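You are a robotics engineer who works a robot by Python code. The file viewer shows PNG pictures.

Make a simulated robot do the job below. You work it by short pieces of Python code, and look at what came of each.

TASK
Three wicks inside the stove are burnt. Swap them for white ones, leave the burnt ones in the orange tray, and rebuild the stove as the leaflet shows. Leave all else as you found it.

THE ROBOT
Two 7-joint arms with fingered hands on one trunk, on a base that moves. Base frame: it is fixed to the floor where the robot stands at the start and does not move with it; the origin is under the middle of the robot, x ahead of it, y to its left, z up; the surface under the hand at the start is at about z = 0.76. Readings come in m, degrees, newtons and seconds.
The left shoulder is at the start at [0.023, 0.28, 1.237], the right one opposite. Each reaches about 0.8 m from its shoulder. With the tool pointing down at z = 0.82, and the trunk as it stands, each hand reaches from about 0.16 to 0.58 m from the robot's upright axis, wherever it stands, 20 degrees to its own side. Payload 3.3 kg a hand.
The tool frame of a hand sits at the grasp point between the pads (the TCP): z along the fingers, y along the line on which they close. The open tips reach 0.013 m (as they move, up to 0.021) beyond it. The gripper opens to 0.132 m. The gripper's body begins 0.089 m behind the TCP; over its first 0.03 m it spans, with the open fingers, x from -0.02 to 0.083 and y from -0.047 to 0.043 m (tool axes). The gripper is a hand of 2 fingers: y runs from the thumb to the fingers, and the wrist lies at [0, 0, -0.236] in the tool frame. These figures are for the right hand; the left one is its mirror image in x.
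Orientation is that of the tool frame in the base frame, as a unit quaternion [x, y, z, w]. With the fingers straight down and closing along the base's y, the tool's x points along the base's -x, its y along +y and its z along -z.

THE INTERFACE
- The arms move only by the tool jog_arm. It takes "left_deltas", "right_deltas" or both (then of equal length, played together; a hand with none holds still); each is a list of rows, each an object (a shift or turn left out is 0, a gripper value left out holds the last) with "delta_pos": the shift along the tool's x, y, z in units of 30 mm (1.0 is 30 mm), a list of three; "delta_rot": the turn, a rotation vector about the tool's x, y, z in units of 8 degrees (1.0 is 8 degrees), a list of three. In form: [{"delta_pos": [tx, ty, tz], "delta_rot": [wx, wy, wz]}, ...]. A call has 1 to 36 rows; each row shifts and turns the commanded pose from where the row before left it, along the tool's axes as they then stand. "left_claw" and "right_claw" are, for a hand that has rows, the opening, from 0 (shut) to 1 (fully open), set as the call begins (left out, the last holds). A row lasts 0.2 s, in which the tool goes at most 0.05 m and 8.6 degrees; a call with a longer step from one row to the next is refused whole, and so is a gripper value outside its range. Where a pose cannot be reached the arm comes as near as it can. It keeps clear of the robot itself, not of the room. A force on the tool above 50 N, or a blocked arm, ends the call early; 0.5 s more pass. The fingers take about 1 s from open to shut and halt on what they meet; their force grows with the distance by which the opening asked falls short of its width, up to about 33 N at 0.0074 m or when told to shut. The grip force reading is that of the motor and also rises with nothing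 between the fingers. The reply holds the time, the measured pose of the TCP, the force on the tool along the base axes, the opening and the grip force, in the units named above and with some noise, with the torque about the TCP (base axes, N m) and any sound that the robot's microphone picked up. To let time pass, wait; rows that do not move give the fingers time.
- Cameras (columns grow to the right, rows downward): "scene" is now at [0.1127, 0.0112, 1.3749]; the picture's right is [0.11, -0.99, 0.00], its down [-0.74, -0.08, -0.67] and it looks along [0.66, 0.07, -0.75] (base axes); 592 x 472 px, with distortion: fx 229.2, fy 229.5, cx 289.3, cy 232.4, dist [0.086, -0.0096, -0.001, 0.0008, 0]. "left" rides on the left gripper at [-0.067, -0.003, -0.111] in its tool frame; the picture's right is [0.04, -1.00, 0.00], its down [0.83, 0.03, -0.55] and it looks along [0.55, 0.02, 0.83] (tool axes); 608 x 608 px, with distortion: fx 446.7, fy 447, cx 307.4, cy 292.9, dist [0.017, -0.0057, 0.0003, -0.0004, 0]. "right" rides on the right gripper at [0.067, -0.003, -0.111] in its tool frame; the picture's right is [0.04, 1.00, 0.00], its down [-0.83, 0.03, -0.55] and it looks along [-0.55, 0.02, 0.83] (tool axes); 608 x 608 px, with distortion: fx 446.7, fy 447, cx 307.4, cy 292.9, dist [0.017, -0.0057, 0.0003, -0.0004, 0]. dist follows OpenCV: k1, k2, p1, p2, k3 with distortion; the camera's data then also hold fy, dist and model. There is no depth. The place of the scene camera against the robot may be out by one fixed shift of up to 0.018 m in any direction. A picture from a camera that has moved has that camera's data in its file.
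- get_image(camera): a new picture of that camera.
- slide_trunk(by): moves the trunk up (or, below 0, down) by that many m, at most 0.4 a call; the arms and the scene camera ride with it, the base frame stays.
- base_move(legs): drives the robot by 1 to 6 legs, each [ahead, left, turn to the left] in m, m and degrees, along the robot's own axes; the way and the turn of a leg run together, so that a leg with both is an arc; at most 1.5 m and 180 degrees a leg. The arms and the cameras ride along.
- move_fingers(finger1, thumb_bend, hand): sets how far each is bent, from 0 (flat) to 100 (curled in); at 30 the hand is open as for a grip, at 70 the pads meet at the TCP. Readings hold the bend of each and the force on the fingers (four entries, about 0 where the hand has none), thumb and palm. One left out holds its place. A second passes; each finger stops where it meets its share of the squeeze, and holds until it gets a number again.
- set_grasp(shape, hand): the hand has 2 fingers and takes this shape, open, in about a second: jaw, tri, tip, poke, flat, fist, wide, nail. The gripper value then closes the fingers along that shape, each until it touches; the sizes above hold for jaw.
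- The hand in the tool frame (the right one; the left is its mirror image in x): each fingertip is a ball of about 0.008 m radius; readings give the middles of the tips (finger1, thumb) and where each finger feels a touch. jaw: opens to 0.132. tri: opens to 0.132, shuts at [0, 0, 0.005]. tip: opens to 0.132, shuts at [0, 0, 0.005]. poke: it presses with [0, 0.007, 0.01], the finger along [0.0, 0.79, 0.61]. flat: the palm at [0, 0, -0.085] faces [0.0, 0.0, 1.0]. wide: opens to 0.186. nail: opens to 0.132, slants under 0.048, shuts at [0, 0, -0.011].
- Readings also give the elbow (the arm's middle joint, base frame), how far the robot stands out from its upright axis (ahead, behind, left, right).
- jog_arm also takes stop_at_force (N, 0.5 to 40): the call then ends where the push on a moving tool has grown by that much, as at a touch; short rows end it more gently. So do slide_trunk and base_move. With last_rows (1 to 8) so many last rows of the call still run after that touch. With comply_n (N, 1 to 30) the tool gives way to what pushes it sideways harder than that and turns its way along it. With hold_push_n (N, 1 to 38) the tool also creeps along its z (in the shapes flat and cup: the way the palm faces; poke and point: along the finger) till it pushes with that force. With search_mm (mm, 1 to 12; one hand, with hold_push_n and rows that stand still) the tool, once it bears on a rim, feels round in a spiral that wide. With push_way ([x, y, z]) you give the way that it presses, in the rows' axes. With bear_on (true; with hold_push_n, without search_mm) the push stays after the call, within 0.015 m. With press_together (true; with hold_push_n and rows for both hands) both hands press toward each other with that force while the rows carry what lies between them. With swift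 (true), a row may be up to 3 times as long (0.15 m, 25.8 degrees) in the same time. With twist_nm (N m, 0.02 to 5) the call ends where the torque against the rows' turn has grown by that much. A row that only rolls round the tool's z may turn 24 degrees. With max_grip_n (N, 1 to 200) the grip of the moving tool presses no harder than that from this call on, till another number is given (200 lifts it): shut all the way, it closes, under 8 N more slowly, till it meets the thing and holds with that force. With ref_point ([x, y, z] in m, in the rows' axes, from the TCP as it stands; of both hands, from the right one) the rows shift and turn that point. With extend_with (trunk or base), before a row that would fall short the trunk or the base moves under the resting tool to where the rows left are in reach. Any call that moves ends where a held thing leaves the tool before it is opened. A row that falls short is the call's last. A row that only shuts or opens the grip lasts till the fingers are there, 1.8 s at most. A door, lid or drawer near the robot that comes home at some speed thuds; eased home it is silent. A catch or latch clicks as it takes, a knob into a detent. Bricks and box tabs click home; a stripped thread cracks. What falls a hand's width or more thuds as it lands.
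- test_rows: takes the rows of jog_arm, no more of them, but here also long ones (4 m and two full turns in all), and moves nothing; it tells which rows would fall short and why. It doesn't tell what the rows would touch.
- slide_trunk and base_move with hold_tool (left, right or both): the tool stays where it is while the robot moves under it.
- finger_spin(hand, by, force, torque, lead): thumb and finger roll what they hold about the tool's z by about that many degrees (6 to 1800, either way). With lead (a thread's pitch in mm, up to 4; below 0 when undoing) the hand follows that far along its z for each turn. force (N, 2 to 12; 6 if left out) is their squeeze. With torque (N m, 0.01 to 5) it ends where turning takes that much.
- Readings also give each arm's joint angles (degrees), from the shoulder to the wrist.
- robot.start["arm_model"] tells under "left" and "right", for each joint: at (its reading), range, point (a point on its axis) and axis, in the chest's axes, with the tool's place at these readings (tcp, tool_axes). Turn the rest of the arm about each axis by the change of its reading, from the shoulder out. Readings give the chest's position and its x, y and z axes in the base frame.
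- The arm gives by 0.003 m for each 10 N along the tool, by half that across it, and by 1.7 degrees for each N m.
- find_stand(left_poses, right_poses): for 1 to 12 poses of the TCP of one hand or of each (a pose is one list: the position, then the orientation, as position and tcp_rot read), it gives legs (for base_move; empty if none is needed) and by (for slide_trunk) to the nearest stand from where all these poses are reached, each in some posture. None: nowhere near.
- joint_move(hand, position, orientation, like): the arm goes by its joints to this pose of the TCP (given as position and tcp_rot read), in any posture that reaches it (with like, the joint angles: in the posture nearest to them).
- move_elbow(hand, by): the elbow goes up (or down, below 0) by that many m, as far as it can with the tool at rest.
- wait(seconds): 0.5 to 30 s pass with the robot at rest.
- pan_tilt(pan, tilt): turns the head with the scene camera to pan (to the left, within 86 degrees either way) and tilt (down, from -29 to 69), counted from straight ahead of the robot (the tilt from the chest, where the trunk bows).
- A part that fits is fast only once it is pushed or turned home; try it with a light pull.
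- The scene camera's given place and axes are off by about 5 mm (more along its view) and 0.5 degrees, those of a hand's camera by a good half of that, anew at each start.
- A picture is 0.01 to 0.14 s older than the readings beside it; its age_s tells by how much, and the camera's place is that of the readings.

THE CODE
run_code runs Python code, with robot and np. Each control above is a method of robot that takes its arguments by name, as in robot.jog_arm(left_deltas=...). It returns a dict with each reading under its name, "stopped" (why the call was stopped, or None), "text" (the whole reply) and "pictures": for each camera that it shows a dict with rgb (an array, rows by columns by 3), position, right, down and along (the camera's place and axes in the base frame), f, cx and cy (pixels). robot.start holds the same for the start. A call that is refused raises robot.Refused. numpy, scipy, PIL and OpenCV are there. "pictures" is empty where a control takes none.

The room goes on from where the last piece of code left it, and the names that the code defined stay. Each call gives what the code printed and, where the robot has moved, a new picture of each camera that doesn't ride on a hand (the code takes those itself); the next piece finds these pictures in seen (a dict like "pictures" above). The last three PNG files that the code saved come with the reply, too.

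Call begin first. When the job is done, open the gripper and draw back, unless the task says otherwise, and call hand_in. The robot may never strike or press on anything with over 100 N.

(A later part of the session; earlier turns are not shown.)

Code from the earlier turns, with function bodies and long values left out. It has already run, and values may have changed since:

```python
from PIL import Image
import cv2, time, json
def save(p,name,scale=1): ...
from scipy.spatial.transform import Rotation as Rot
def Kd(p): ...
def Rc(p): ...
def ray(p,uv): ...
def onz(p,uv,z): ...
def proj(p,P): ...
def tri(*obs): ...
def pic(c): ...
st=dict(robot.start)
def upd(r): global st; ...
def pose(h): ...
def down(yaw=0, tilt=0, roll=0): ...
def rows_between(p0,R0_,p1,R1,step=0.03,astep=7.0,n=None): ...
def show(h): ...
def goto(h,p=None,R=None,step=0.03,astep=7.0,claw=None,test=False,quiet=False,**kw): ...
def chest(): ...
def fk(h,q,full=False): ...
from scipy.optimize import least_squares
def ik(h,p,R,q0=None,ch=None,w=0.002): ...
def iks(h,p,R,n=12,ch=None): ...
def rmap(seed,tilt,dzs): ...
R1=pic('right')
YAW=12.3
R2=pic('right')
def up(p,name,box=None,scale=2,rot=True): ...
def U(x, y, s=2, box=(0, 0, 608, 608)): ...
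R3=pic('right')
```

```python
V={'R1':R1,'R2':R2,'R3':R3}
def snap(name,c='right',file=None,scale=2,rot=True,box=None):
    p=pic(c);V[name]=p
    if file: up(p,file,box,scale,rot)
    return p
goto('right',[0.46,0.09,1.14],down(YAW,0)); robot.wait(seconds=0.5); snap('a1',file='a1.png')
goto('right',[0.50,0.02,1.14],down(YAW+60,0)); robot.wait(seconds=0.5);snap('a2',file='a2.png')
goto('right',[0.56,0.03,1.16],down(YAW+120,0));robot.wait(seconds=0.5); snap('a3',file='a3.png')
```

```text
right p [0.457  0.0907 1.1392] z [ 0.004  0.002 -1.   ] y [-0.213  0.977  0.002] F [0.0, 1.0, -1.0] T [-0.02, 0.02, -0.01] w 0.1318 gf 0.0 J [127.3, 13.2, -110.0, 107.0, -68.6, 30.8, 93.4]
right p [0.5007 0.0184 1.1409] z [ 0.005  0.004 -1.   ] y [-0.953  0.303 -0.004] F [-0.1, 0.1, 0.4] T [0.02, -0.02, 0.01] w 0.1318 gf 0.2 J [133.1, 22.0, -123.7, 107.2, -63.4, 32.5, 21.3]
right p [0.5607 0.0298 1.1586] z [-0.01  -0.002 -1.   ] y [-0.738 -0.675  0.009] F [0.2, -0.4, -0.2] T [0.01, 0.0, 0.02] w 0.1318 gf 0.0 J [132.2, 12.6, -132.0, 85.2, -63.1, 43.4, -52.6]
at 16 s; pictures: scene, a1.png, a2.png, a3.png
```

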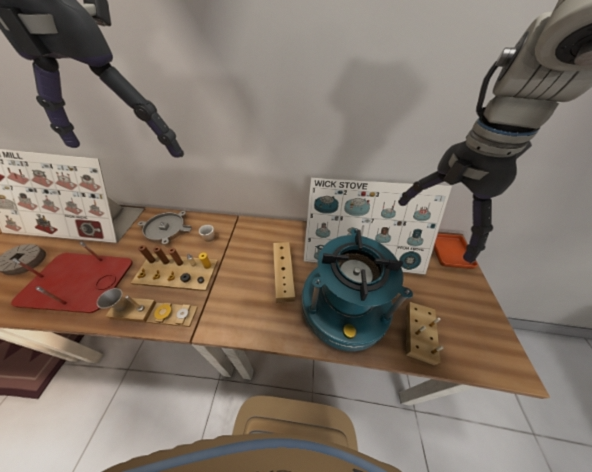

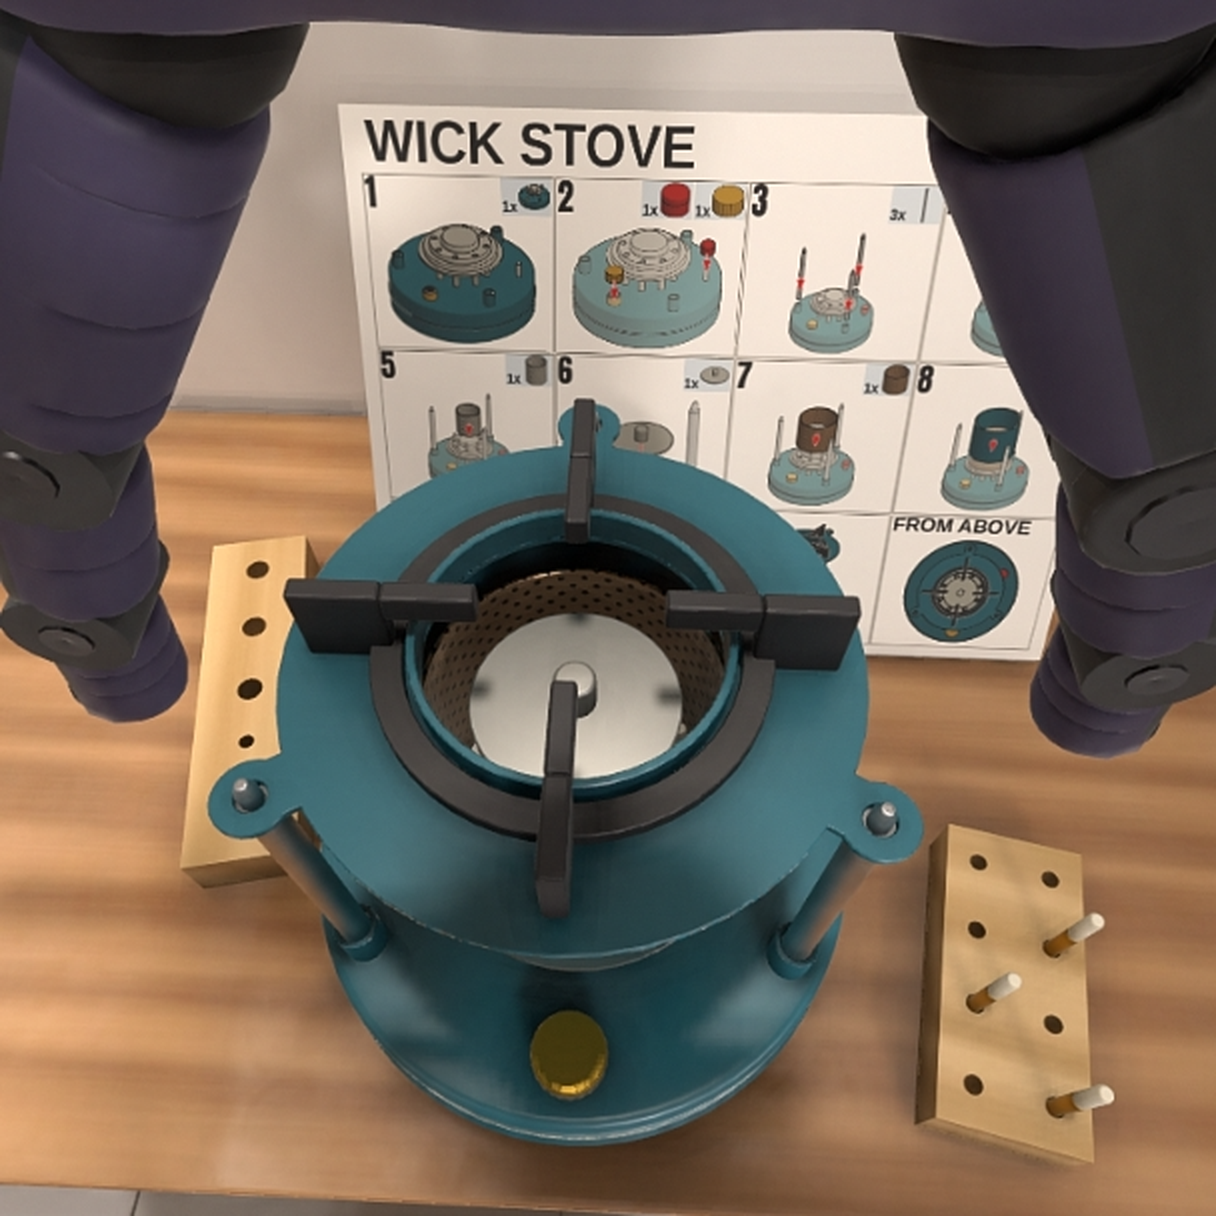

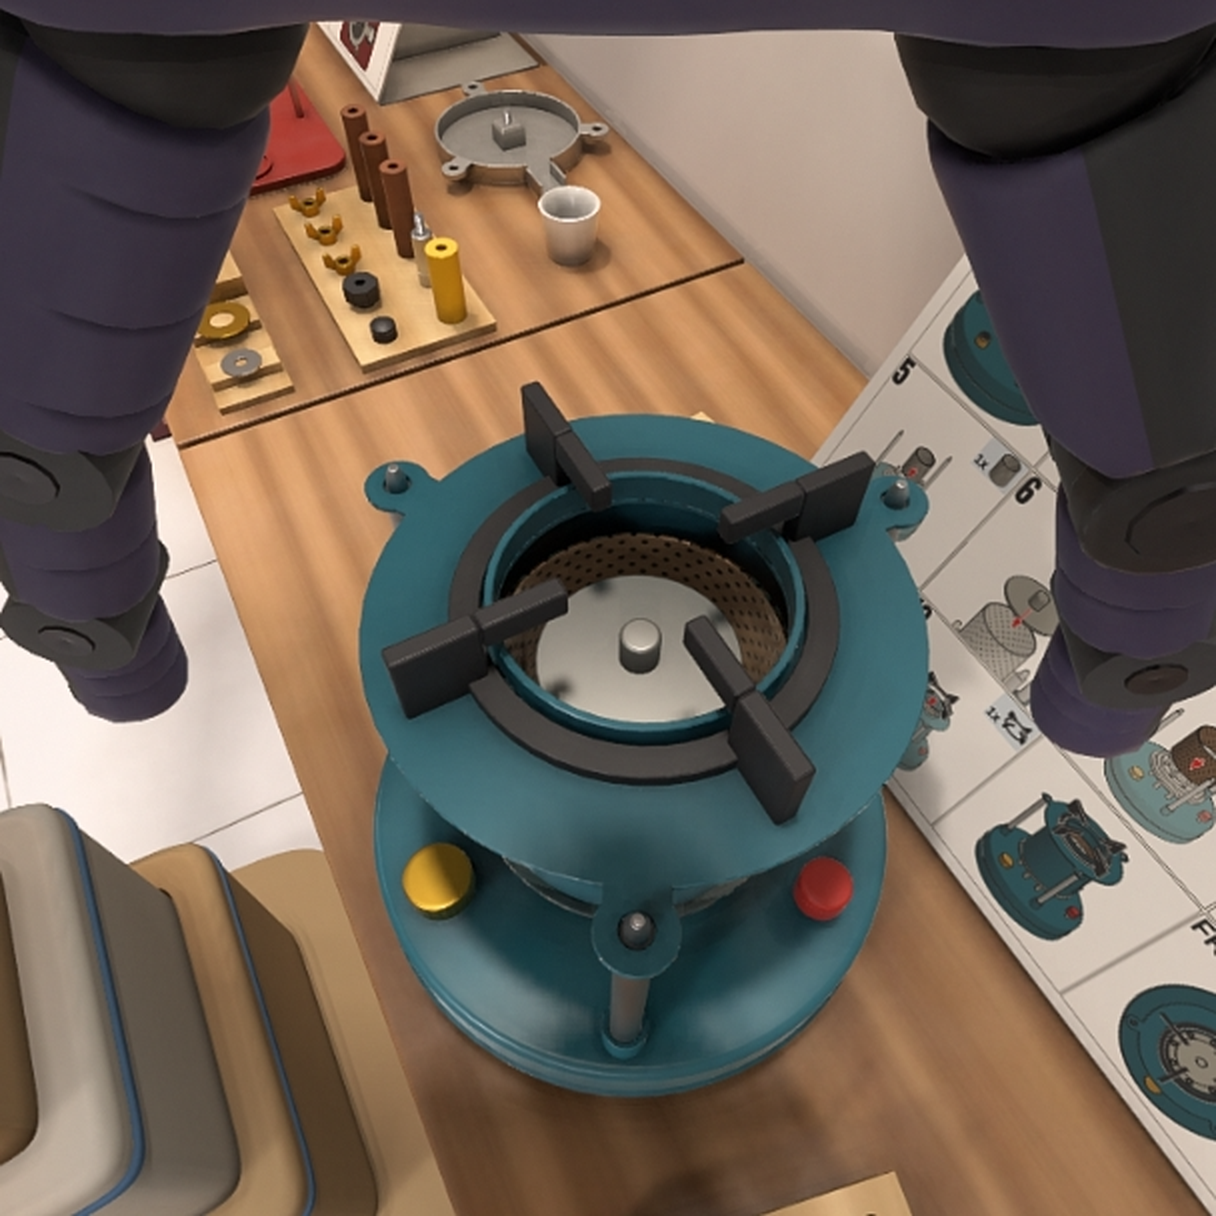

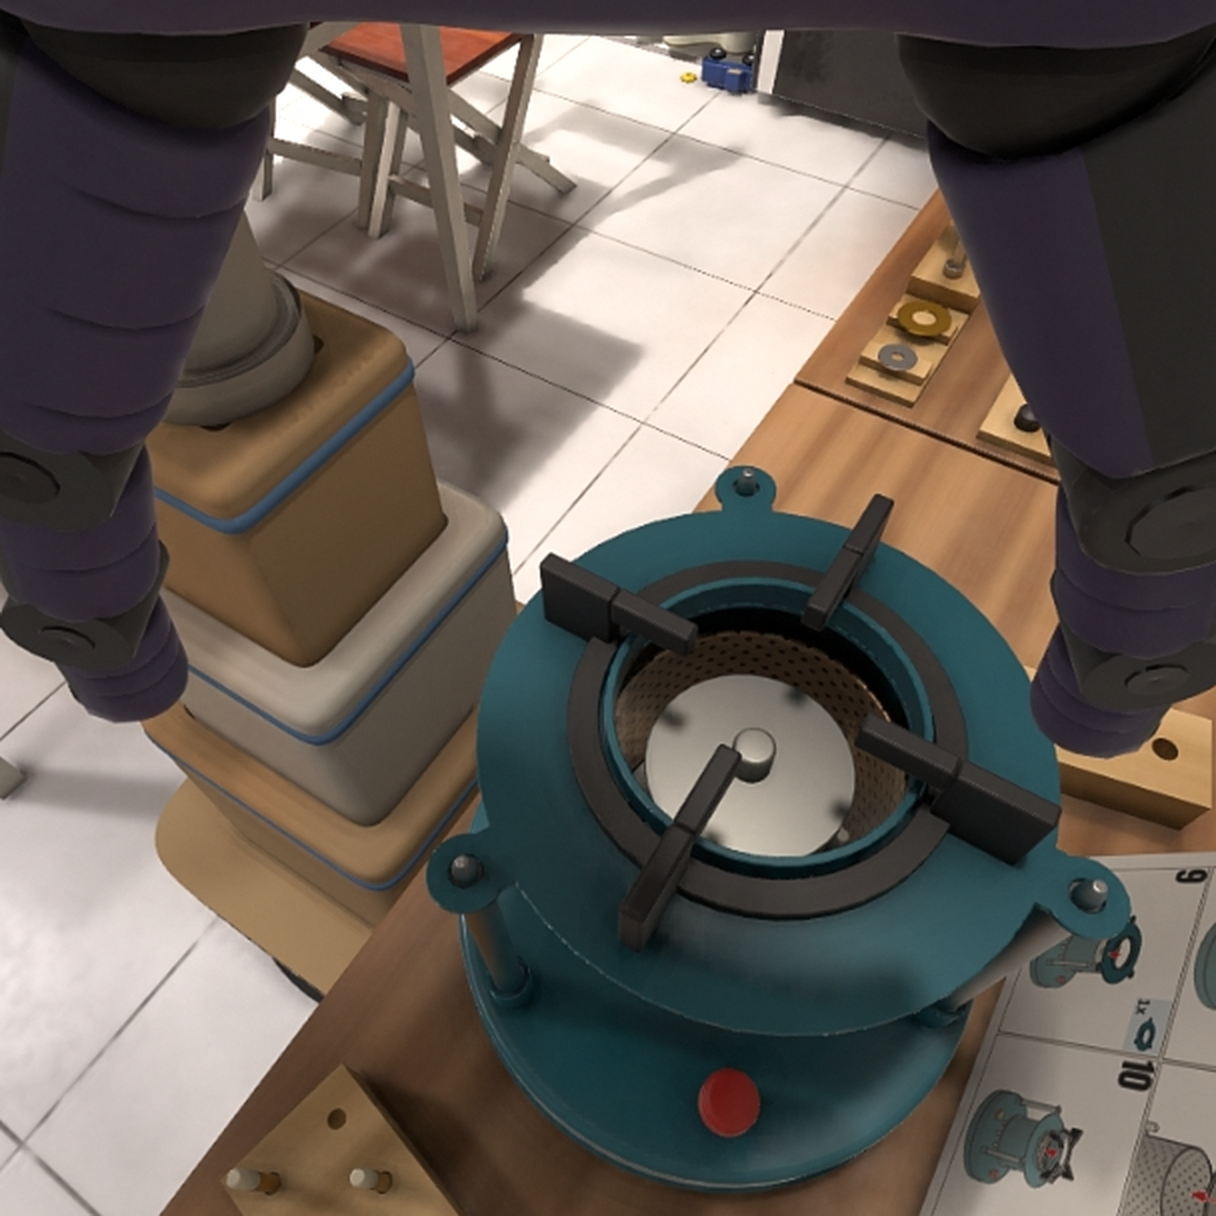

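```python
print(goto('right',[0.54,0.10,1.16],down(YAW+180,-30),test=True).split('\n')[0])
goto('right',[0.54,0.10,1.16],down(YAW+180,-30)); robot.wait(seconds=0.5); snap('a4',file='a4.png',rot=False)
goto('right',[0.54,-0.06,1.06],down(YAW+180,-30)); robot.wait(seconds=0.5); snap('a5',file='a5.png',rot=False)
```

```text
every row is in reach
right p [0.5405 0.1013 1.1592] z [ 0.495  0.107 -0.862] y [ 0.21  -0.978 -0.001] F [0.0, 0.1, -0.8] T [-0.01, -0.02, 0.03] w 0.1318 gf 0.0 J [140.8, 7.9, -125.4, 119.1, -52.7, 2.8, -74.1]
right p [ 0.54   -0.06    1.0613] z [ 0.488  0.103 -0.867] y [ 0.211 -0.977  0.003] F [0.6, -0.1, 0.5] T [-0.02, 0.01, -0.01] w 0.1318 gf 0.0 J [121.2, 45.2, -126.0, 136.0, -63.6, -24.2, -95.1]
at 22 s; pictures: scene, a4.png, a5.png
```

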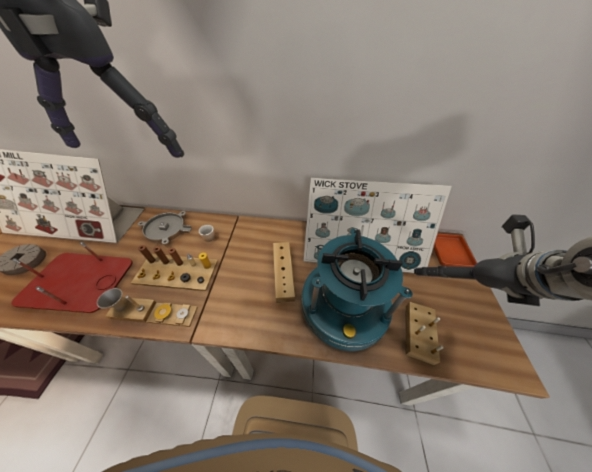

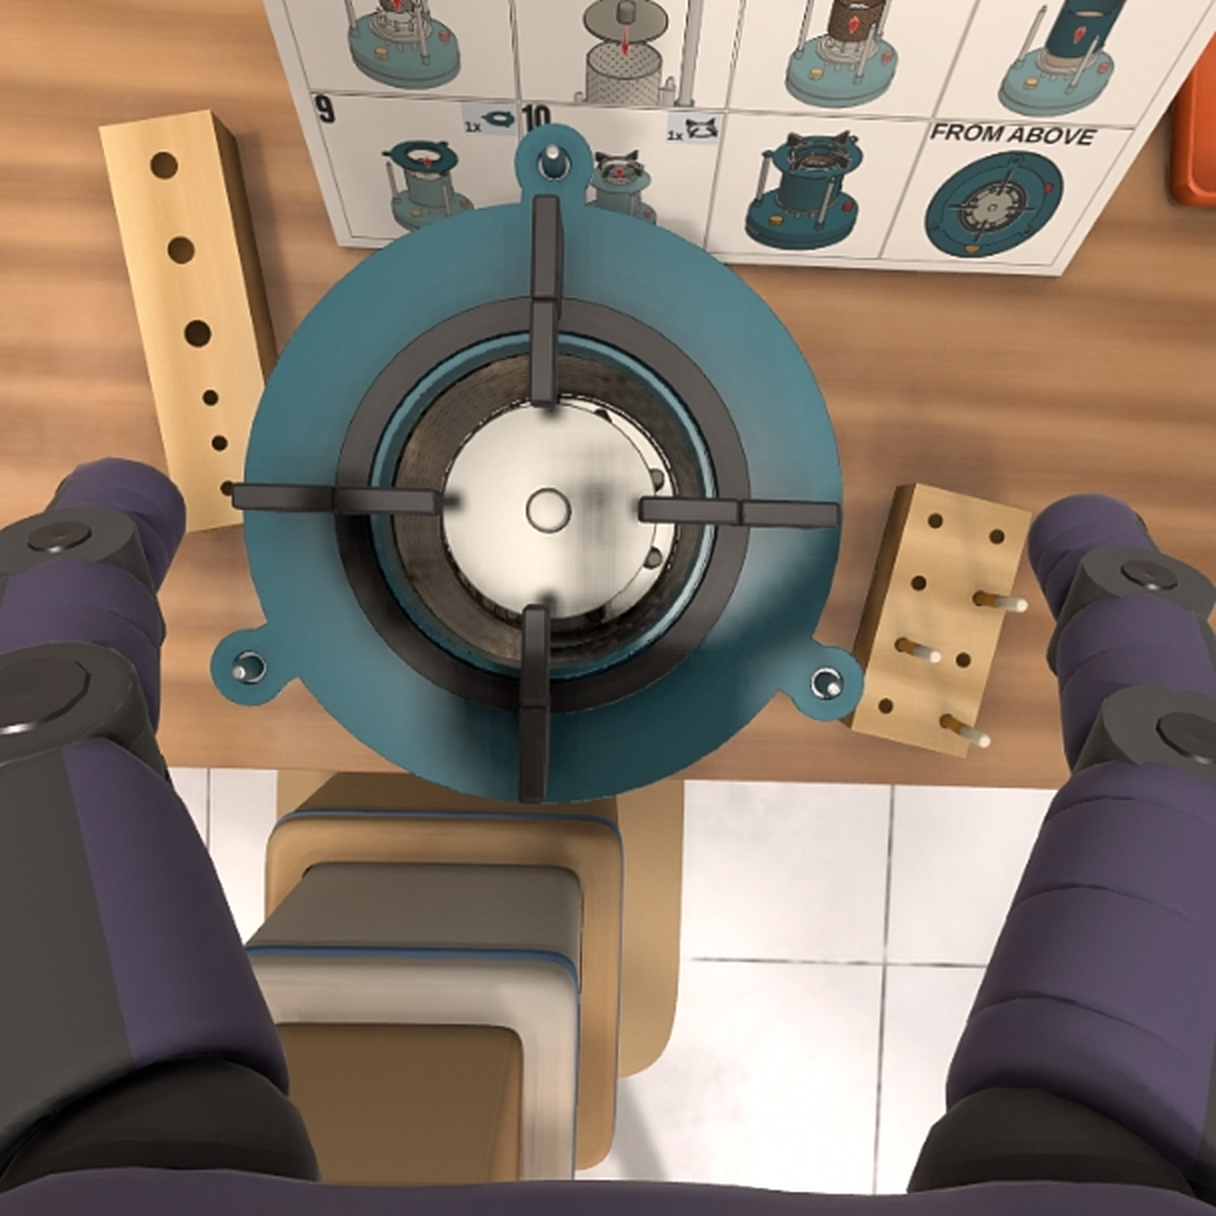

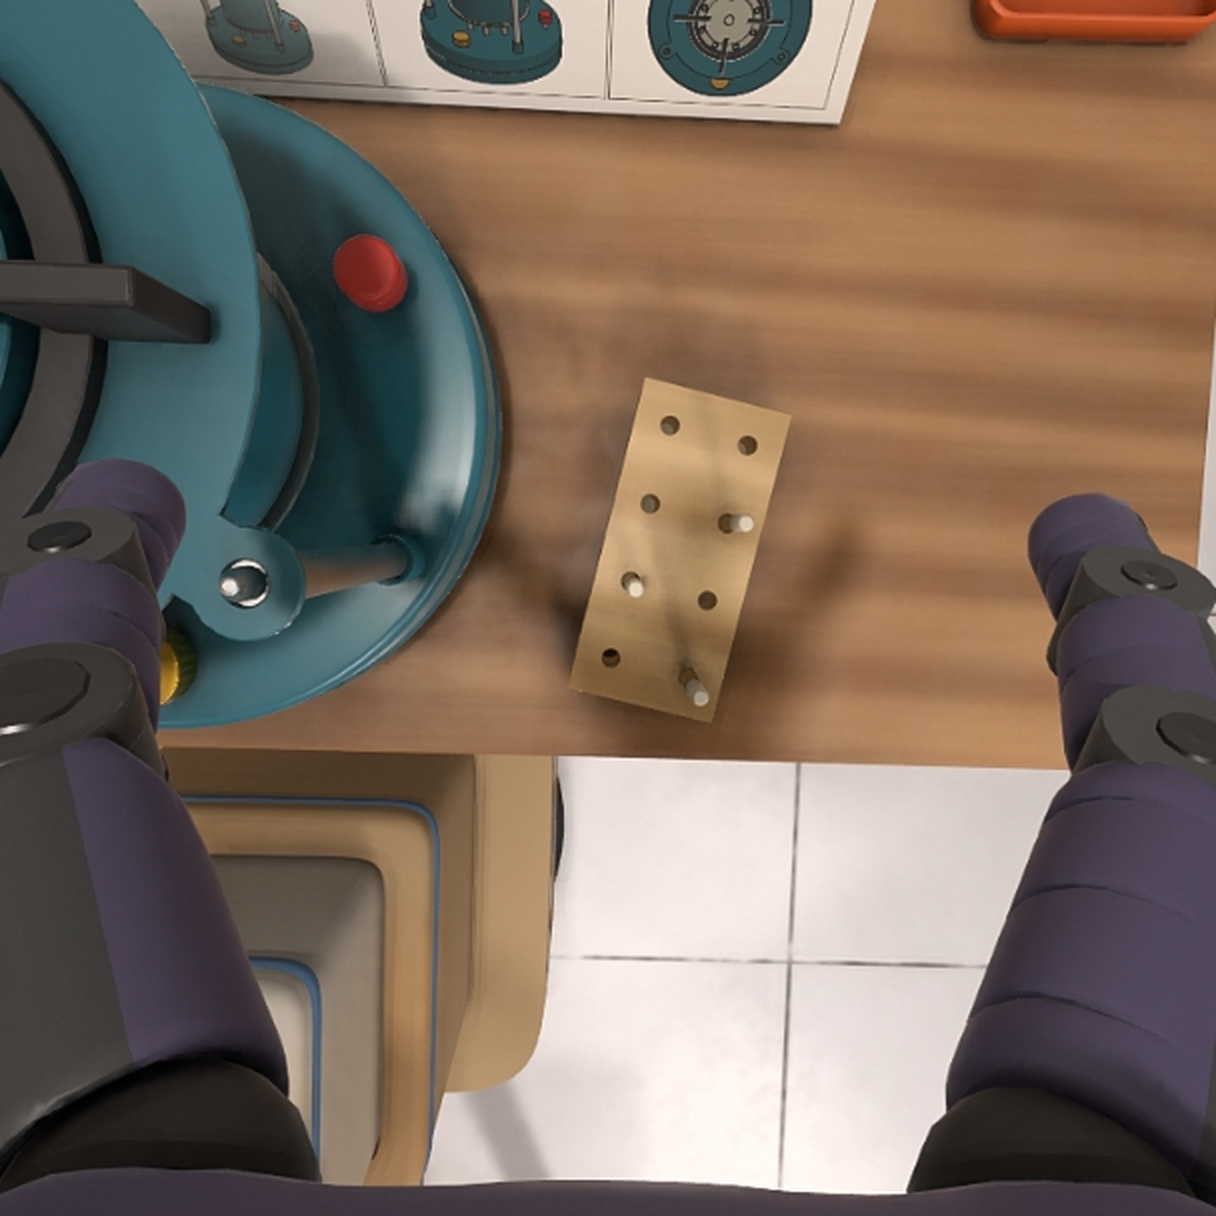

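```python
def N(x,y,s=2,box=(0,0,608,608)): return (box[0]+(x+0.5)/s-0.5,box[1]+(y+0.5)/s-0.5)
obs={
'a1':{k:U(*v) for k,v in dict(PL=(240,785),PR=(887,809),K=(573,678),B1=(978,862),B2=(1050,879),B3=(977,929),B6=(1053,1024),B7=(973,1084),H1=(258,569),H2=(254,626),H3=(250,688),H4=(246,741),TL=(338,104)).items()},
'a2':{k:U(*v) for k,v in dict(PL=(392,468),PR=(637,920),PB=(902,483),K=(640,636),red=(825,885),J=(180,446),W=(241,362)).items()},
'a3':{k:U(*v) for k,v in dict(PL=(749,472),PR=(459,862),PB=(1099,887),K=(754,747),B7=(337,1118),H1=(1164,748),red=(729,1101),J=(795,381),W=(897,356)).items()},
'a4':{k:N(*v) for k,v in dict(PL=(238,672),PR=(833,688),PB=(552,151),K=(549,510),H1=(164,165),H2=(180,249),H3=(197,333),H4=(210,397),B1=(935,520),B2=(997,536),B3=(918,583),B6=(963,659),B7=(885,706),BR=(1060,275)).items()},
'a5':{k:N(*v) for k,v in dict(PR=(229,585),B1=(669,425),B2=(747,445),B3=(650,503),B6=(707,600),B7=(611,657),BR=(838,124),red=(367,268)).items()},
'R2':{k:U(*v) for k,v in dict(PB=(510,777),H1=(153,803),H2=(142,883),H3=(131,973),TL=(219,309),BR=(1079,917)).items()},
'R3':{k:U(*v) for k,v in dict(PB=(170,840),BR=(980,1035)).items()},
}
def corr(p,d):
    q=dict(p);R=Rc(p);u,s,vt=np.linalg.svd(R);R=u@vt
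    q['position']=np.array(p['position'])+R@d[:3];Rn=R@Rot.from_rotvec(d[3:6]).as_matrix()
    q['right'],q['down'],q['along']=Rn.T;return q
def BA(obs,sp=0.0004,sr=0.0012):
    names=sorted({k for o in obs.values() for k in o if sum(k in oo for oo in obs.values())>1});views=list(obs)
    X0=[tri(*[(V[v],obs[v][k]) for v in views if k in obs[v]])[0] for k in names]
    nv=len(views)
    def f(x):
        res=[x[:3]/0.003,x[3:6]/0.006];X=x[6+6*nv:].reshape(-1,3)
        for i,v in enumerate(views):
            dv=x[6+6*i:12+6*i];res+=[dv[:3]/sp,dv[3:]/sr]
            q=corr(V[v],x[:6]+dv);ks=[k for k in obs[v] if k in names]
            res.append(((proj(q,[X[names.index(k)] for k in ks])-np.array([obs[v][k] for k in ks]))/0.5).ravel())
        return np.concatenate(res)
    s=least_squares(f,np.r_[np.zeros(6+6*nv),np.ravel(X0)],x_scale=0.001)
    cov=np.linalg.inv(s.jac.T@s.jac)
    print('mount',s.x[:3]*1000,np.degrees(s.x[3:6]),'sd',np.sqrt(np.diag(cov))[:3]*1000,np.degrees(np.sqrt(np.diag(cov))[3:6]),'chi',np.sqrt(np.mean(s.fun**2)))
    for i,v in enumerate(views): print(v,(s.x[6+6*i:9+6*i]*1000).round(1),np.degrees(s.x[9+6*i:12+6*i]).round(2))
    return s.x[:6],dict(zip(names,s.x[6+6*nv:].reshape(-1,3))),{v:s.x[6+6*i:12+6*i] for i,v in enumerate(views)}
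DR,PT,DV=BA(obs)
for k,v in PT.items(): print(k,v)
```

```text
mount [ 0.2033  0.6238 -5.0288] [-0.0147  0.0307  0.281 ] sd [0.304  0.5622 1.1657] [0.0513 0.0678 0.1168] chi 0.5009488877394019
a1 [-0.2  0.  -0.5] [0.01 0.02 0.04]
a2 [ 0.2 -0.3  0.2] [ 0.05  0.01 -0.03]
a3 [-0.2 -0.2 -0. ] [ 0.02 -0.05 -0.04]
a4 [0.1 0.  0.3] [-0.07  0.03  0.01]
a5 [-0.1  0.1 -0.2] [ 0.03  0.01 -0.  ]
R2 [-0.1  0.1  0.3] [-0.04 -0.06 -0.02]
R3 [ 0.4  0.3 -0.2] [0.01 0.04 0.06]
B1 [ 0.5947 -0.0774  0.796 ]
B2 [ 0.5945 -0.1132  0.7965]
B3 [ 0.5589 -0.0773  0.7963]
B6 [ 0.523  -0.1131  0.7957]
B7 [ 0.4873 -0.0769  0.796 ]
BR [ 0.7522 -0.1216  0.7682]
H1 [0.6782 0.3759 0.7969]
H2 [0.6376 0.3592 0.7958]
H3 [0.5963 0.3407 0.7962]
H4 [0.5646 0.3277 0.7945]
J [0.3056 0.5229 0.7576]
K [0.5463 0.1231 0.9788]
PB [0.6556 0.1463 1.0046]
PL [0.4713 0.2065 1.0044]
PR [0.5115 0.017  1.0045]
TL [0.8129 0.3177 1.0265]
W [0.3624 0.5791 0.7814]
red [0.6142 0.0474 0.8594]
at 22 s; pictures: none, as the robot has not moved
```

```python
RAW=dict(V)
for k in list(V): V[k]=corr(RAW[k],DR+DV.get(k,0))
DC={'right':DR,'left':np.zeros(6),'scene':np.zeros(6)}
def snap(name,c='right',file=None,scale=2,rot=True,box=None):
    p=pic(c);RAW[name]=p;p=corr(p,DC[c]);V[name]=p
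    if file: up(p,file,box,scale,rot)
    return p
CEN=(PT['PL']+PT['PR']+PT['PB'])[:2]/3;print(CEN)
def fitc(pts,c=None,r0=0.05,z0=0.95,z=None,r=None):
    rays=[ray(V[v],uv) for v,uv in pts]
    def un(x):
        return (x[2:4] if c is None else c),(x[0] if r is None else r),(x[1] if z is None else z)
    def f(x):
        cc,rr,zz=un(x)
        return np.r_[[np.linalg.norm((o+v*(zz-o[2])/v[2])[:2]-cc)-rr for o,v in rays],1e-5*(x-x0)]
    c0=CEN if z is None else np.mean([(o+v*(z-o[2])/v[2])[:2] for o,v in rays],0)
    x0=np.r_[r0,z0,c0]
    s=least_squares(f,x0,x_scale=0.01);cc,rr,zz=un(s.x)
    return 'c',np.round(cc,4),'r',round(rr,4),'z',round(zz,4),'res',(s.fun[:-4]*1000).round(1)
A=lambda v,l,f=U:[(v,f(*p)) for p in l]
print('plate',fitc(A('a1',[(277,715),(868,730),(565,957)])+A('a2',[(360,640),(929,660),(640,414)])+A('a4',[(244,470),(842,480),(600,797),(700,243)],N)))
print('grate ring out',fitc(A('a2',[(449,610),(840,620),(640,457),(640,778)])+A('a4',[(339,470),(749,480),(600,304),(600,706)],N)))
print('collar',fitc(A('a2',[(485,590),(806,610),(645,470),(640,728)])+A('a4',[(372,470),(718,480),(600,341)],N)))
print('lid',fitc(A('a2',[(536,660),(640,575),(720,612)])+A('a1',[(470,700),(683,705),(578,613)])+A('a4',[(443,520),(655,490),(500,412),(500,604)],N)))
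print('tank',fitc(A('a2',[(373,830),(887,830),(640,1096)])+A('a1',[(570,1146)])+A('a5',[(502,420),(260,712),(350,145)],N),r0=0.13,z0=0.8))
for n,o in dict(finF_out=[('a1',U(553,903)),('a4',N(531,800)),('a2',U(385,660))],finL_out=[('a1',U(287,588)),('a4',N(233,494)),('a2',U(532,384))],finR_out=[('a1',U(859,607)),('a4',N(838,515)),('a2',U(803,774))],finR_in=[('a1',U(668,600)),('a4',N(641,509)),('a2',U(695,620))],finL_in=[('a1',U(477,595)),('a4',N(440,500)),('a2',U(601,490))],
  w4top=[('a1',U(1094,922)),('a4',N(1020,604)),('a5',N(743,523))],w5top=[('a1',U(1011,982)),('a4',N(934,656)),('a5',N(635,589))],w8top=[('a1',U(1104,1094)),('a4',N(984,741)),('a5',N(700,697))]).items():
    print(n,tri(*[(V[v],uv) for v,uv in o]))
for n,uv in dict(edge1=(300,749),edge2=(1060,769),Redge1=(1200,550),Redge2=(1214,330),tray1=(985,38),tray2=(1180,42)).items(): print(n,onz(V['a5'],N(*uv),0.76))
print('back',onz(V['a1'],U(200,410),0.76),onz(V['a2'],U(743,262),0.76),onz(V['a2'],U(180,446),0.76))
print('blockL',[onz(V['a4'],N(*uv),0.796) for uv in [(99,127),(211,110),(185,530)]])
```

```text
[0.5461 0.1232]
plate ('c', array([0.5468, 0.1231]), 'r', np.float64(0.1), 'z', np.float64(0.9947), 'res', array([-0.3,  0.2,  0.3, -0.2, -0.5,  0.2,  0. , -0.3, -0. ,  0.5]))
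grate ring out ('c', array([0.5464, 0.1228]), 'r', np.float64(0.0675), 'z', np.float64(1.0029), 'res', array([-0. ,  0.2,  0.3,  0.3, -0.3, -0.4, -0. ,  0. ]))
collar ('c', array([0.5466, 0.1224]), 'r', np.float64(0.0547), 'z', np.float64(1.0102), 'res', array([-0.1, -0.2, -0.5, -0.5,  0.7,  0.8, -0.2]))
lid ('c', array([0.5466, 0.1233]), 'r', np.float64(0.0397), 'z', np.float64(0.9626), 'res', array([ 0.2,  0.4, -0.5, -0.4,  0.3, -0.2, -0. , -0.2,  0.5, -0.2]))
tank ('c', array([0.548, 0.126]), 'r', np.float64(0.135), 'z', np.float64(0.8036), 'res', array([ 1.3,  1.2,  1. , -0.4,  0.3, -1.8, -1.7]))
finF_out (array([0.4572, 0.1046, 1.0244]), [3.1, 1.0, 2.6])
finL_out (array([0.5283, 0.2105, 1.0284]), [0.5, 0.4, 0.7])
finR_out (array([0.5644, 0.036 , 1.0291]), [0.3, 0.2, 0.3])
finR_in (array([0.5526, 0.0933, 1.0286]), [0.0, 0.2, 0.2])
finL_in (array([0.5399, 0.1517, 1.0289]), [0.4, 0.8, 0.8])
w4top (array([ 0.5585, -0.1129,  0.8432]), [0.4, 0.7, 0.4])
w5top (array([ 0.5227, -0.0774,  0.8424]), [0.5, 0.5, 0.1])
w8top (array([ 0.4868, -0.1129,  0.8443]), [0.5, 0.4, 0.1])
edge1 [0.4025 0.0582 0.76  ]
edge2 [ 0.4813 -0.3113  0.76  ]
Redge1 [ 0.6036 -0.3492  0.76  ]
Redge2 [ 0.7077 -0.3256  0.76  ]
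tray1 [ 0.811  -0.1803  0.76  ]
tray2 [ 0.8324 -0.2711  0.76  ]
back [0.8359 0.517  0.76  ] [0.8069 0.6236 0.76  ] [0.3063 0.5208 0.76  ]
blockL [array([0.6894, 0.4134, 0.796 ]), array([0.7128, 0.3582, 0.796 ]), array([0.4905, 0.3249, 0.796 ])]
at 22 s; pictures: none, as the robot has not moved
```

```python
goto('right',[0.50,-0.16,1.14],down(YAW+90,0))
upd(robot.pan_tilt(pan=42,tilt=8))
ims=[]
def hold(h,claw=None,n=5,**kw):
    a={h+'_deltas':[{'delta_pos':[0,0,0],'delta_rot':[0,0,0]}]*n}; a.update(kw)
    if claw is not None:a[h+'_claw']=claw
    return upd(robot.jog_arm(**a))
for shp,cl in [('jaw',0.85),('jaw',0.5),('jaw',0.05),('tip',0.05),('nail',0.3),('nail',0.05),('wide',1.0),('wide',0.73)]:
    if st['left_shape']!=shp: upd(robot.set_grasp(shape=shp,hand='left'))
    hold('left',cl,6)
    print(shp,cl,st['left_gripper_width'],st['left_fingertips'],st['left_bend'])
    p=pic('scene');c=proj(p,np.array(st['left_position'])+[0,0,0.04])[0]
    ims.append(Image.fromarray(p['rgb']).crop((int(c[0]-75),int(c[1]-65),int(c[0]+75),int(c[1]+65))).resize((450,390),Image.LANCZOS))
M=Image.new('RGB',(1800,780))
for i,im in enumerate(ims): M.paste(im,(450*(i%4),390*(i//4)))
M.save('m.png')
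```

```text
right p [ 0.501  -0.1599  1.1397] z [-0.001  0.006 -1.   ] y [-0.976 -0.216 -0.001] F [-0.8, -0.4, 0.3] T [0.0, -0.03, 0.01] w 0.1318 gf 0.1 J [141.2, 51.9, -131.4, 113.9, -79.5, 27.0, -36.7]
jaw 0.85 0.111 [[0.001, 0.0632, 0.0052], [-0.0004, -0.0643, 0.0052]] [36.0, 37.0]
jaw 0.5 0.0666 [[0.0003, 0.0404, 0.0046], [0.0001, -0.0414, 0.0057]] [50.0, 50.0]
jaw 0.05 0.0074 [[-0.0003, 0.0116, 0.0049], [0.0002, -0.0125, 0.0051]] [68.0, 68.0]
tip 0.05 0.0061 [[0.0002, 0.0114, 0.0048], [-0.0004, -0.0125, 0.0051]] [68.0, 68.0]
nail 0.3 0.0394 [[-0.0003, 0.027, -0.0107], [-0.0006, -0.0277, -0.011]] [62.0, 46.0]
nail 0.05 0.0061 [[-0.0002, 0.0111, -0.0105], [0.0001, -0.0118, -0.0113]] [73.0, 59.0]
wide 1.0 0.1858 [[-0.0005, 0.1021, -0.0127], [0.0012, -0.1022, -0.0148]] [2.0, 0.0]
wide 0.73 0.1341 [[0.0004, 0.0762, 0.0042], [-0.0002, -0.0767, 0.0023]] [29.0, 31.0]
at 51 s; pictures: scene, m.png
```

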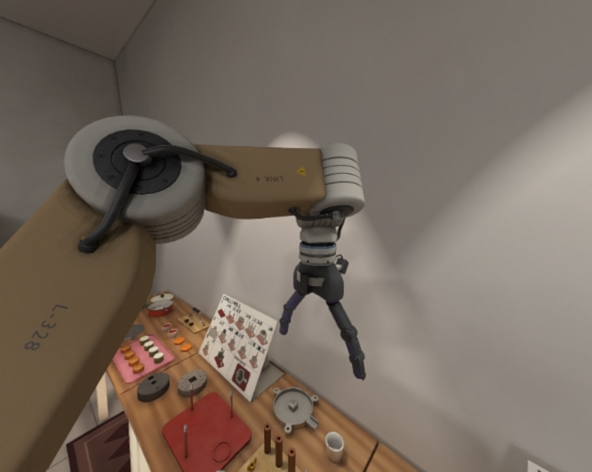

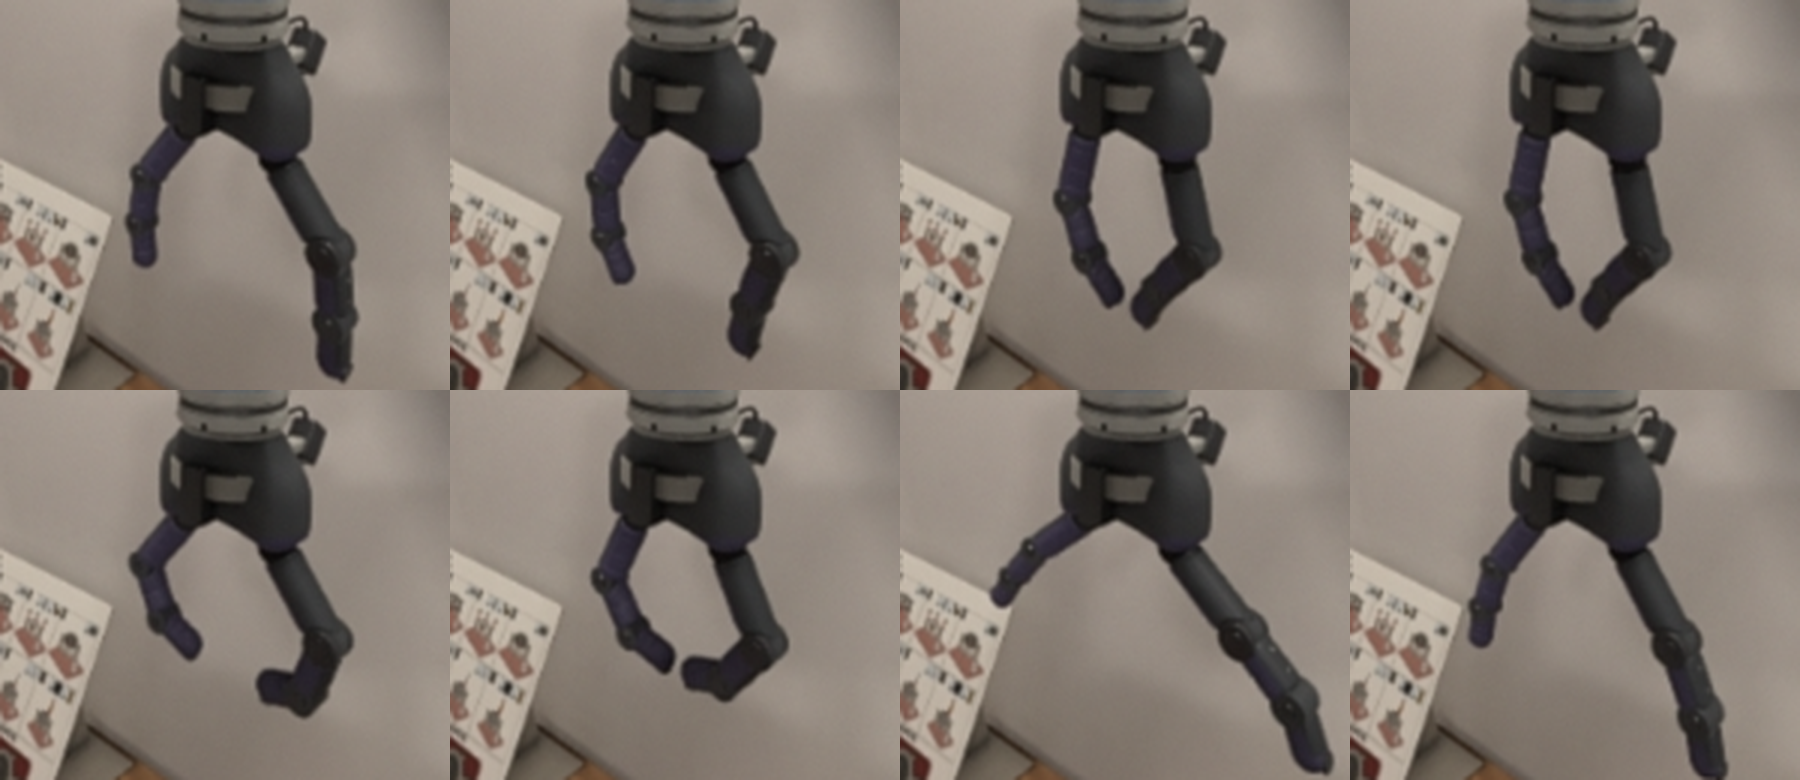

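```python
upd(robot.set_grasp(shape='jaw',hand='left'))
upd(robot.pan_tilt(pan=0,tilt=50))
CEN=np.array([0.5464,0.1231]);TA=np.radians(12.0)
def T(u,v,z): return np.array([CEN[0]+u*np.cos(TA)-v*np.sin(TA),CEN[1]+u*np.sin(TA)+v*np.cos(TA),z])
def iT(P):
    d=np.array(P[:2])-CEN; return np.array([d[0]*np.cos(TA)+d[1]*np.sin(TA),-d[0]*np.sin(TA)+d[1]*np.cos(TA),P[2] if len(P)>2 else 0])
YAW=12.0
print(goto('right',T(-0.02,-0.20,1.0),down(YAW+90,40),test=True))
```

```text
every row is in reach
right fingertips at the last pose, as now bent (base frame): [[0.495, -0.09, 0.996], [0.64, -0.06, 0.997]]
at 53 s; pictures: scene
```

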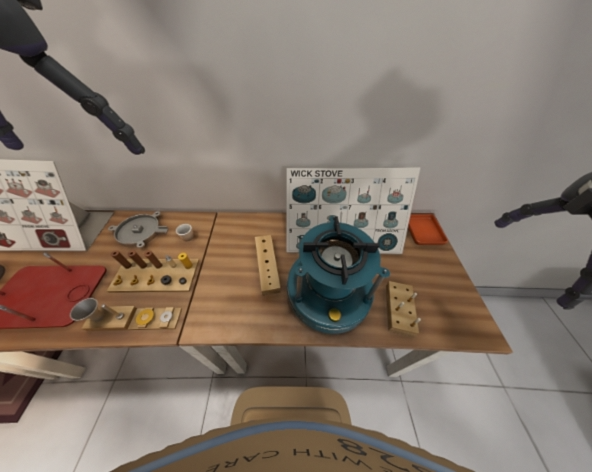

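```python
goto('right',T(-0.02,-0.20,1.0),down(YAW+90,40));robot.wait(seconds=0.5)
p=snap('b1')
def circ(c,r,z,n=72):
    a=np.linspace(0,2*np.pi,n+1);return np.c_[c[0]+r*np.cos(a),c[1]+r*np.sin(a),np.full(n+1,z)]
def over(p,name,curves=(),pts=(),box=(0,0,608,608),scale=2,rot=True):
    im=np.array(Image.fromarray(p['rgb']).crop(box).resize((int((box[2]-box[0])*scale),int((box[3]-box[1])*scale)),Image.LANCZOS))
    cols=[(255,0,0),(0,255,0),(255,255,0),(255,0,255),(0,255,255),(255,128,0)]
    tf=lambda P:((proj(p,P)-np.array(box[:2])+0.5)*scale-0.5)
    for i,c in enumerate(curves):
        for q in tf(c): cv2.circle(im,tuple(np.round(q*16).astype(int)),16,cols[i%6],-1,cv2.LINE_AA,4)
    for i,c in enumerate(pts):
        q=tf(c)[0];cv2.drawMarker(im,tuple(np.round(q).astype(int)),cols[i%6],cv2.MARKER_CROSS,12,1)
    im=Image.fromarray(im)
    if rot: im=im.rotate(180)
    im.save(name)
up(p,'b1.png')
over(p,'b1o.png',[circ(CEN,0.1,0.9947),circ(CEN,0.0675,1.003),circ(CEN,0.055,1.010)],box=(140,230,480,400),scale=4)
```

```text
right p [ 0.5684 -0.0793  0.9993] z [-0.135  0.625 -0.769] y [-0.978 -0.209  0.002] F [-0.6, -0.1, -0.3] T [-0.07, 0.02, 0.01] w 0.1318 gf 0.0 J [99.0, 54.4, -124.3, 78.3, -42.0, 45.0, -54.3]
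at 55 s; pictures: scene, b1.png, b1o.png
```

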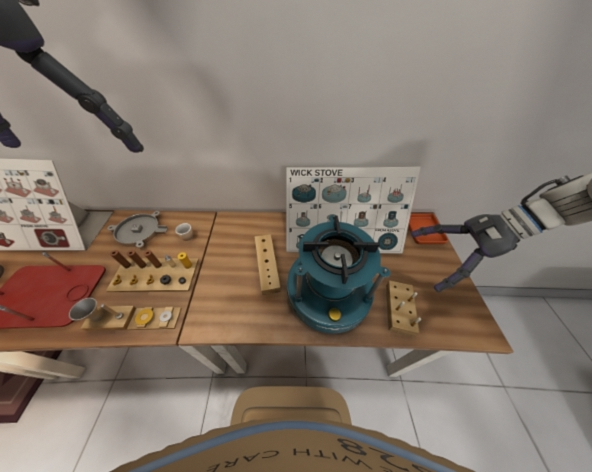

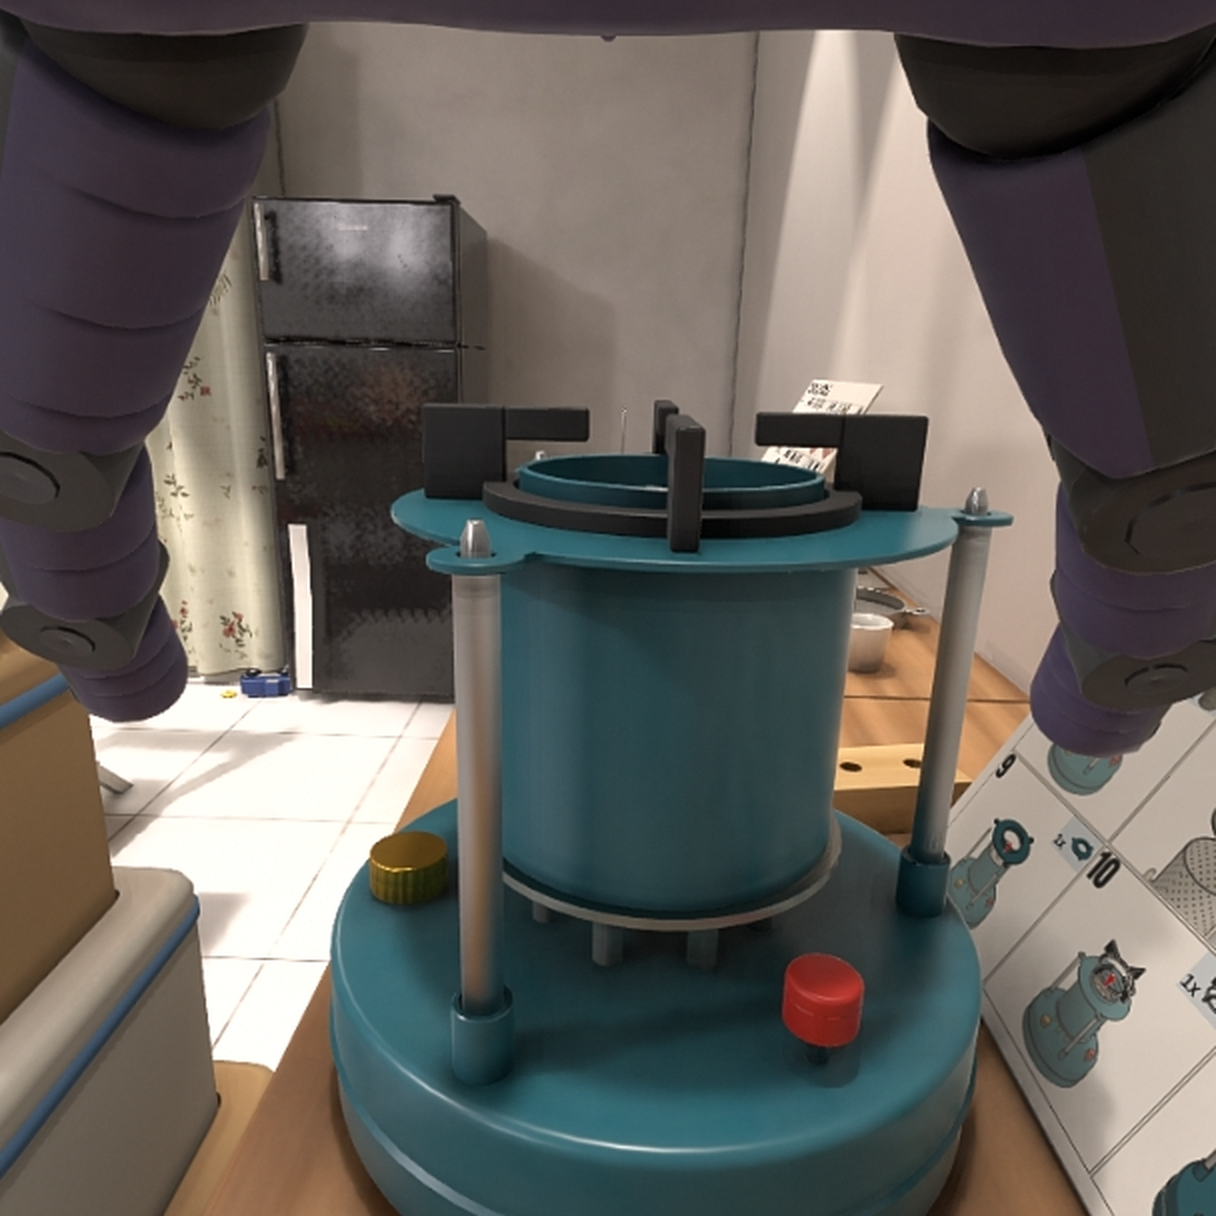

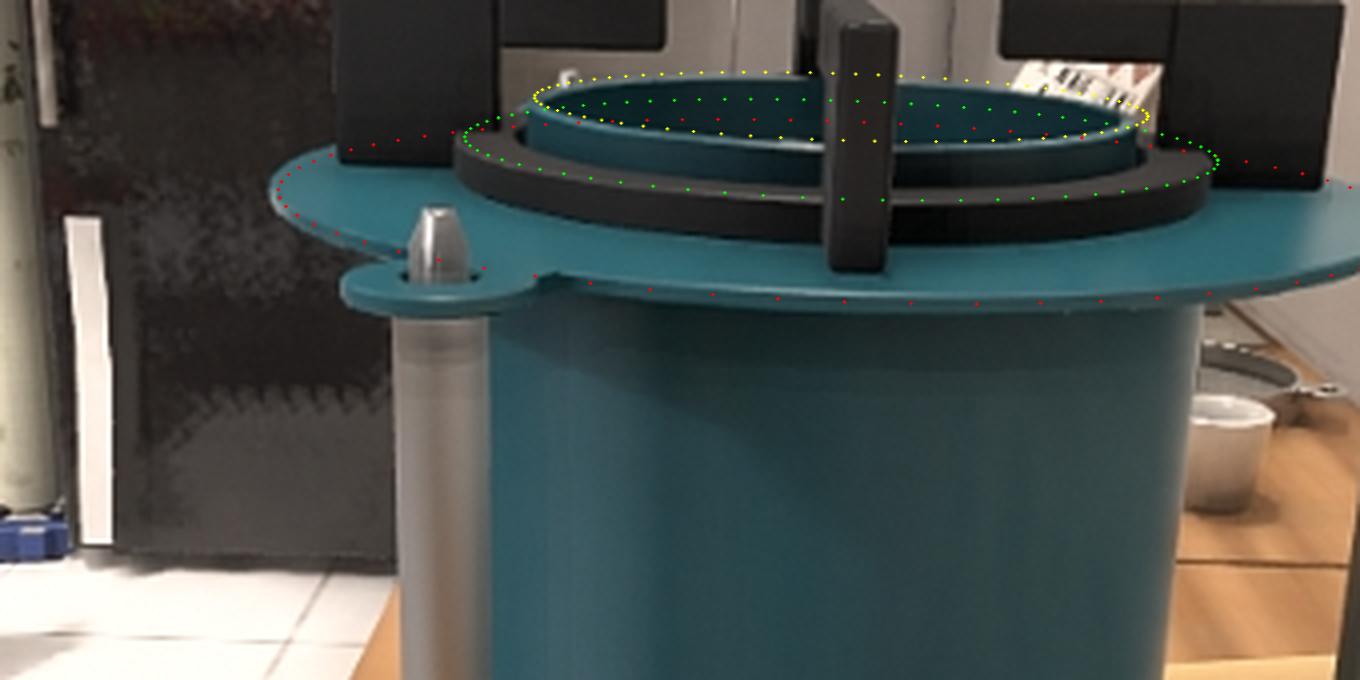

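```python
goto('right',T(-0.02,-0.22,1.10),down(YAW+70,10),quiet=True)
upd(robot.set_grasp(shape='wide',hand='right'))
goto('right',T(0,0,1.09),down(YAW+45),claw=0.79)
goto('right',T(0,0,1.035),down(YAW+45),step=0.015)
hold('right',None,3);show('right')
def tips(h):
    p,R=pose(h);return p+R.apply(np.array(st[h+'_fingertips']))
print(st['right_fingertips'],[iT(t) for t in tips('right')])
p=snap('c1');over(p,'c1.png',[circ(CEN,0.0675,1.0025)],[t for t in tips('right')])
```

```text
right p [0.5458 0.1258 1.0893] z [-0.001 -0.003 -1.   ] y [-0.834  0.551 -0.001] F [-0.4, -0.7, -0.4] T [-0.02, 0.01, 0.01] w 0.1451 gf 0.1 J [115.0, 1.4, -117.2, 73.4, -71.5, 30.9, 26.9]
right p [0.5473 0.1212 1.0338] z [-0.001  0.002 -1.   ] y [-0.841  0.541  0.002] F [-0.8, 0.6, 0.0] T [-0.03, 0.01, 0.0] w 0.1451 gf 0.0 J [108.2, 2.3, -118.6, 74.2, -67.6, 24.5, 27.4]
right p [0.5469 0.1209 1.0335] z [-0.001  0.002 -1.   ] y [-0.841  0.541  0.002] F [0.2, -0.4, 0.3] T [0.02, 0.01, 0.02] w 0.1451 gf 0.1 J [108.2, 2.3, -118.5, 74.3, -67.6, 24.4, 27.5]
[[-0.0002, 0.0812, 0.0013], [-0.0006, -0.0823, 0.0]] [array([-0.0575,  0.0551,  1.0323]), array([ 0.0589, -0.0598,  1.0334])]
at 63 s; pictures: scene, c1.png
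```

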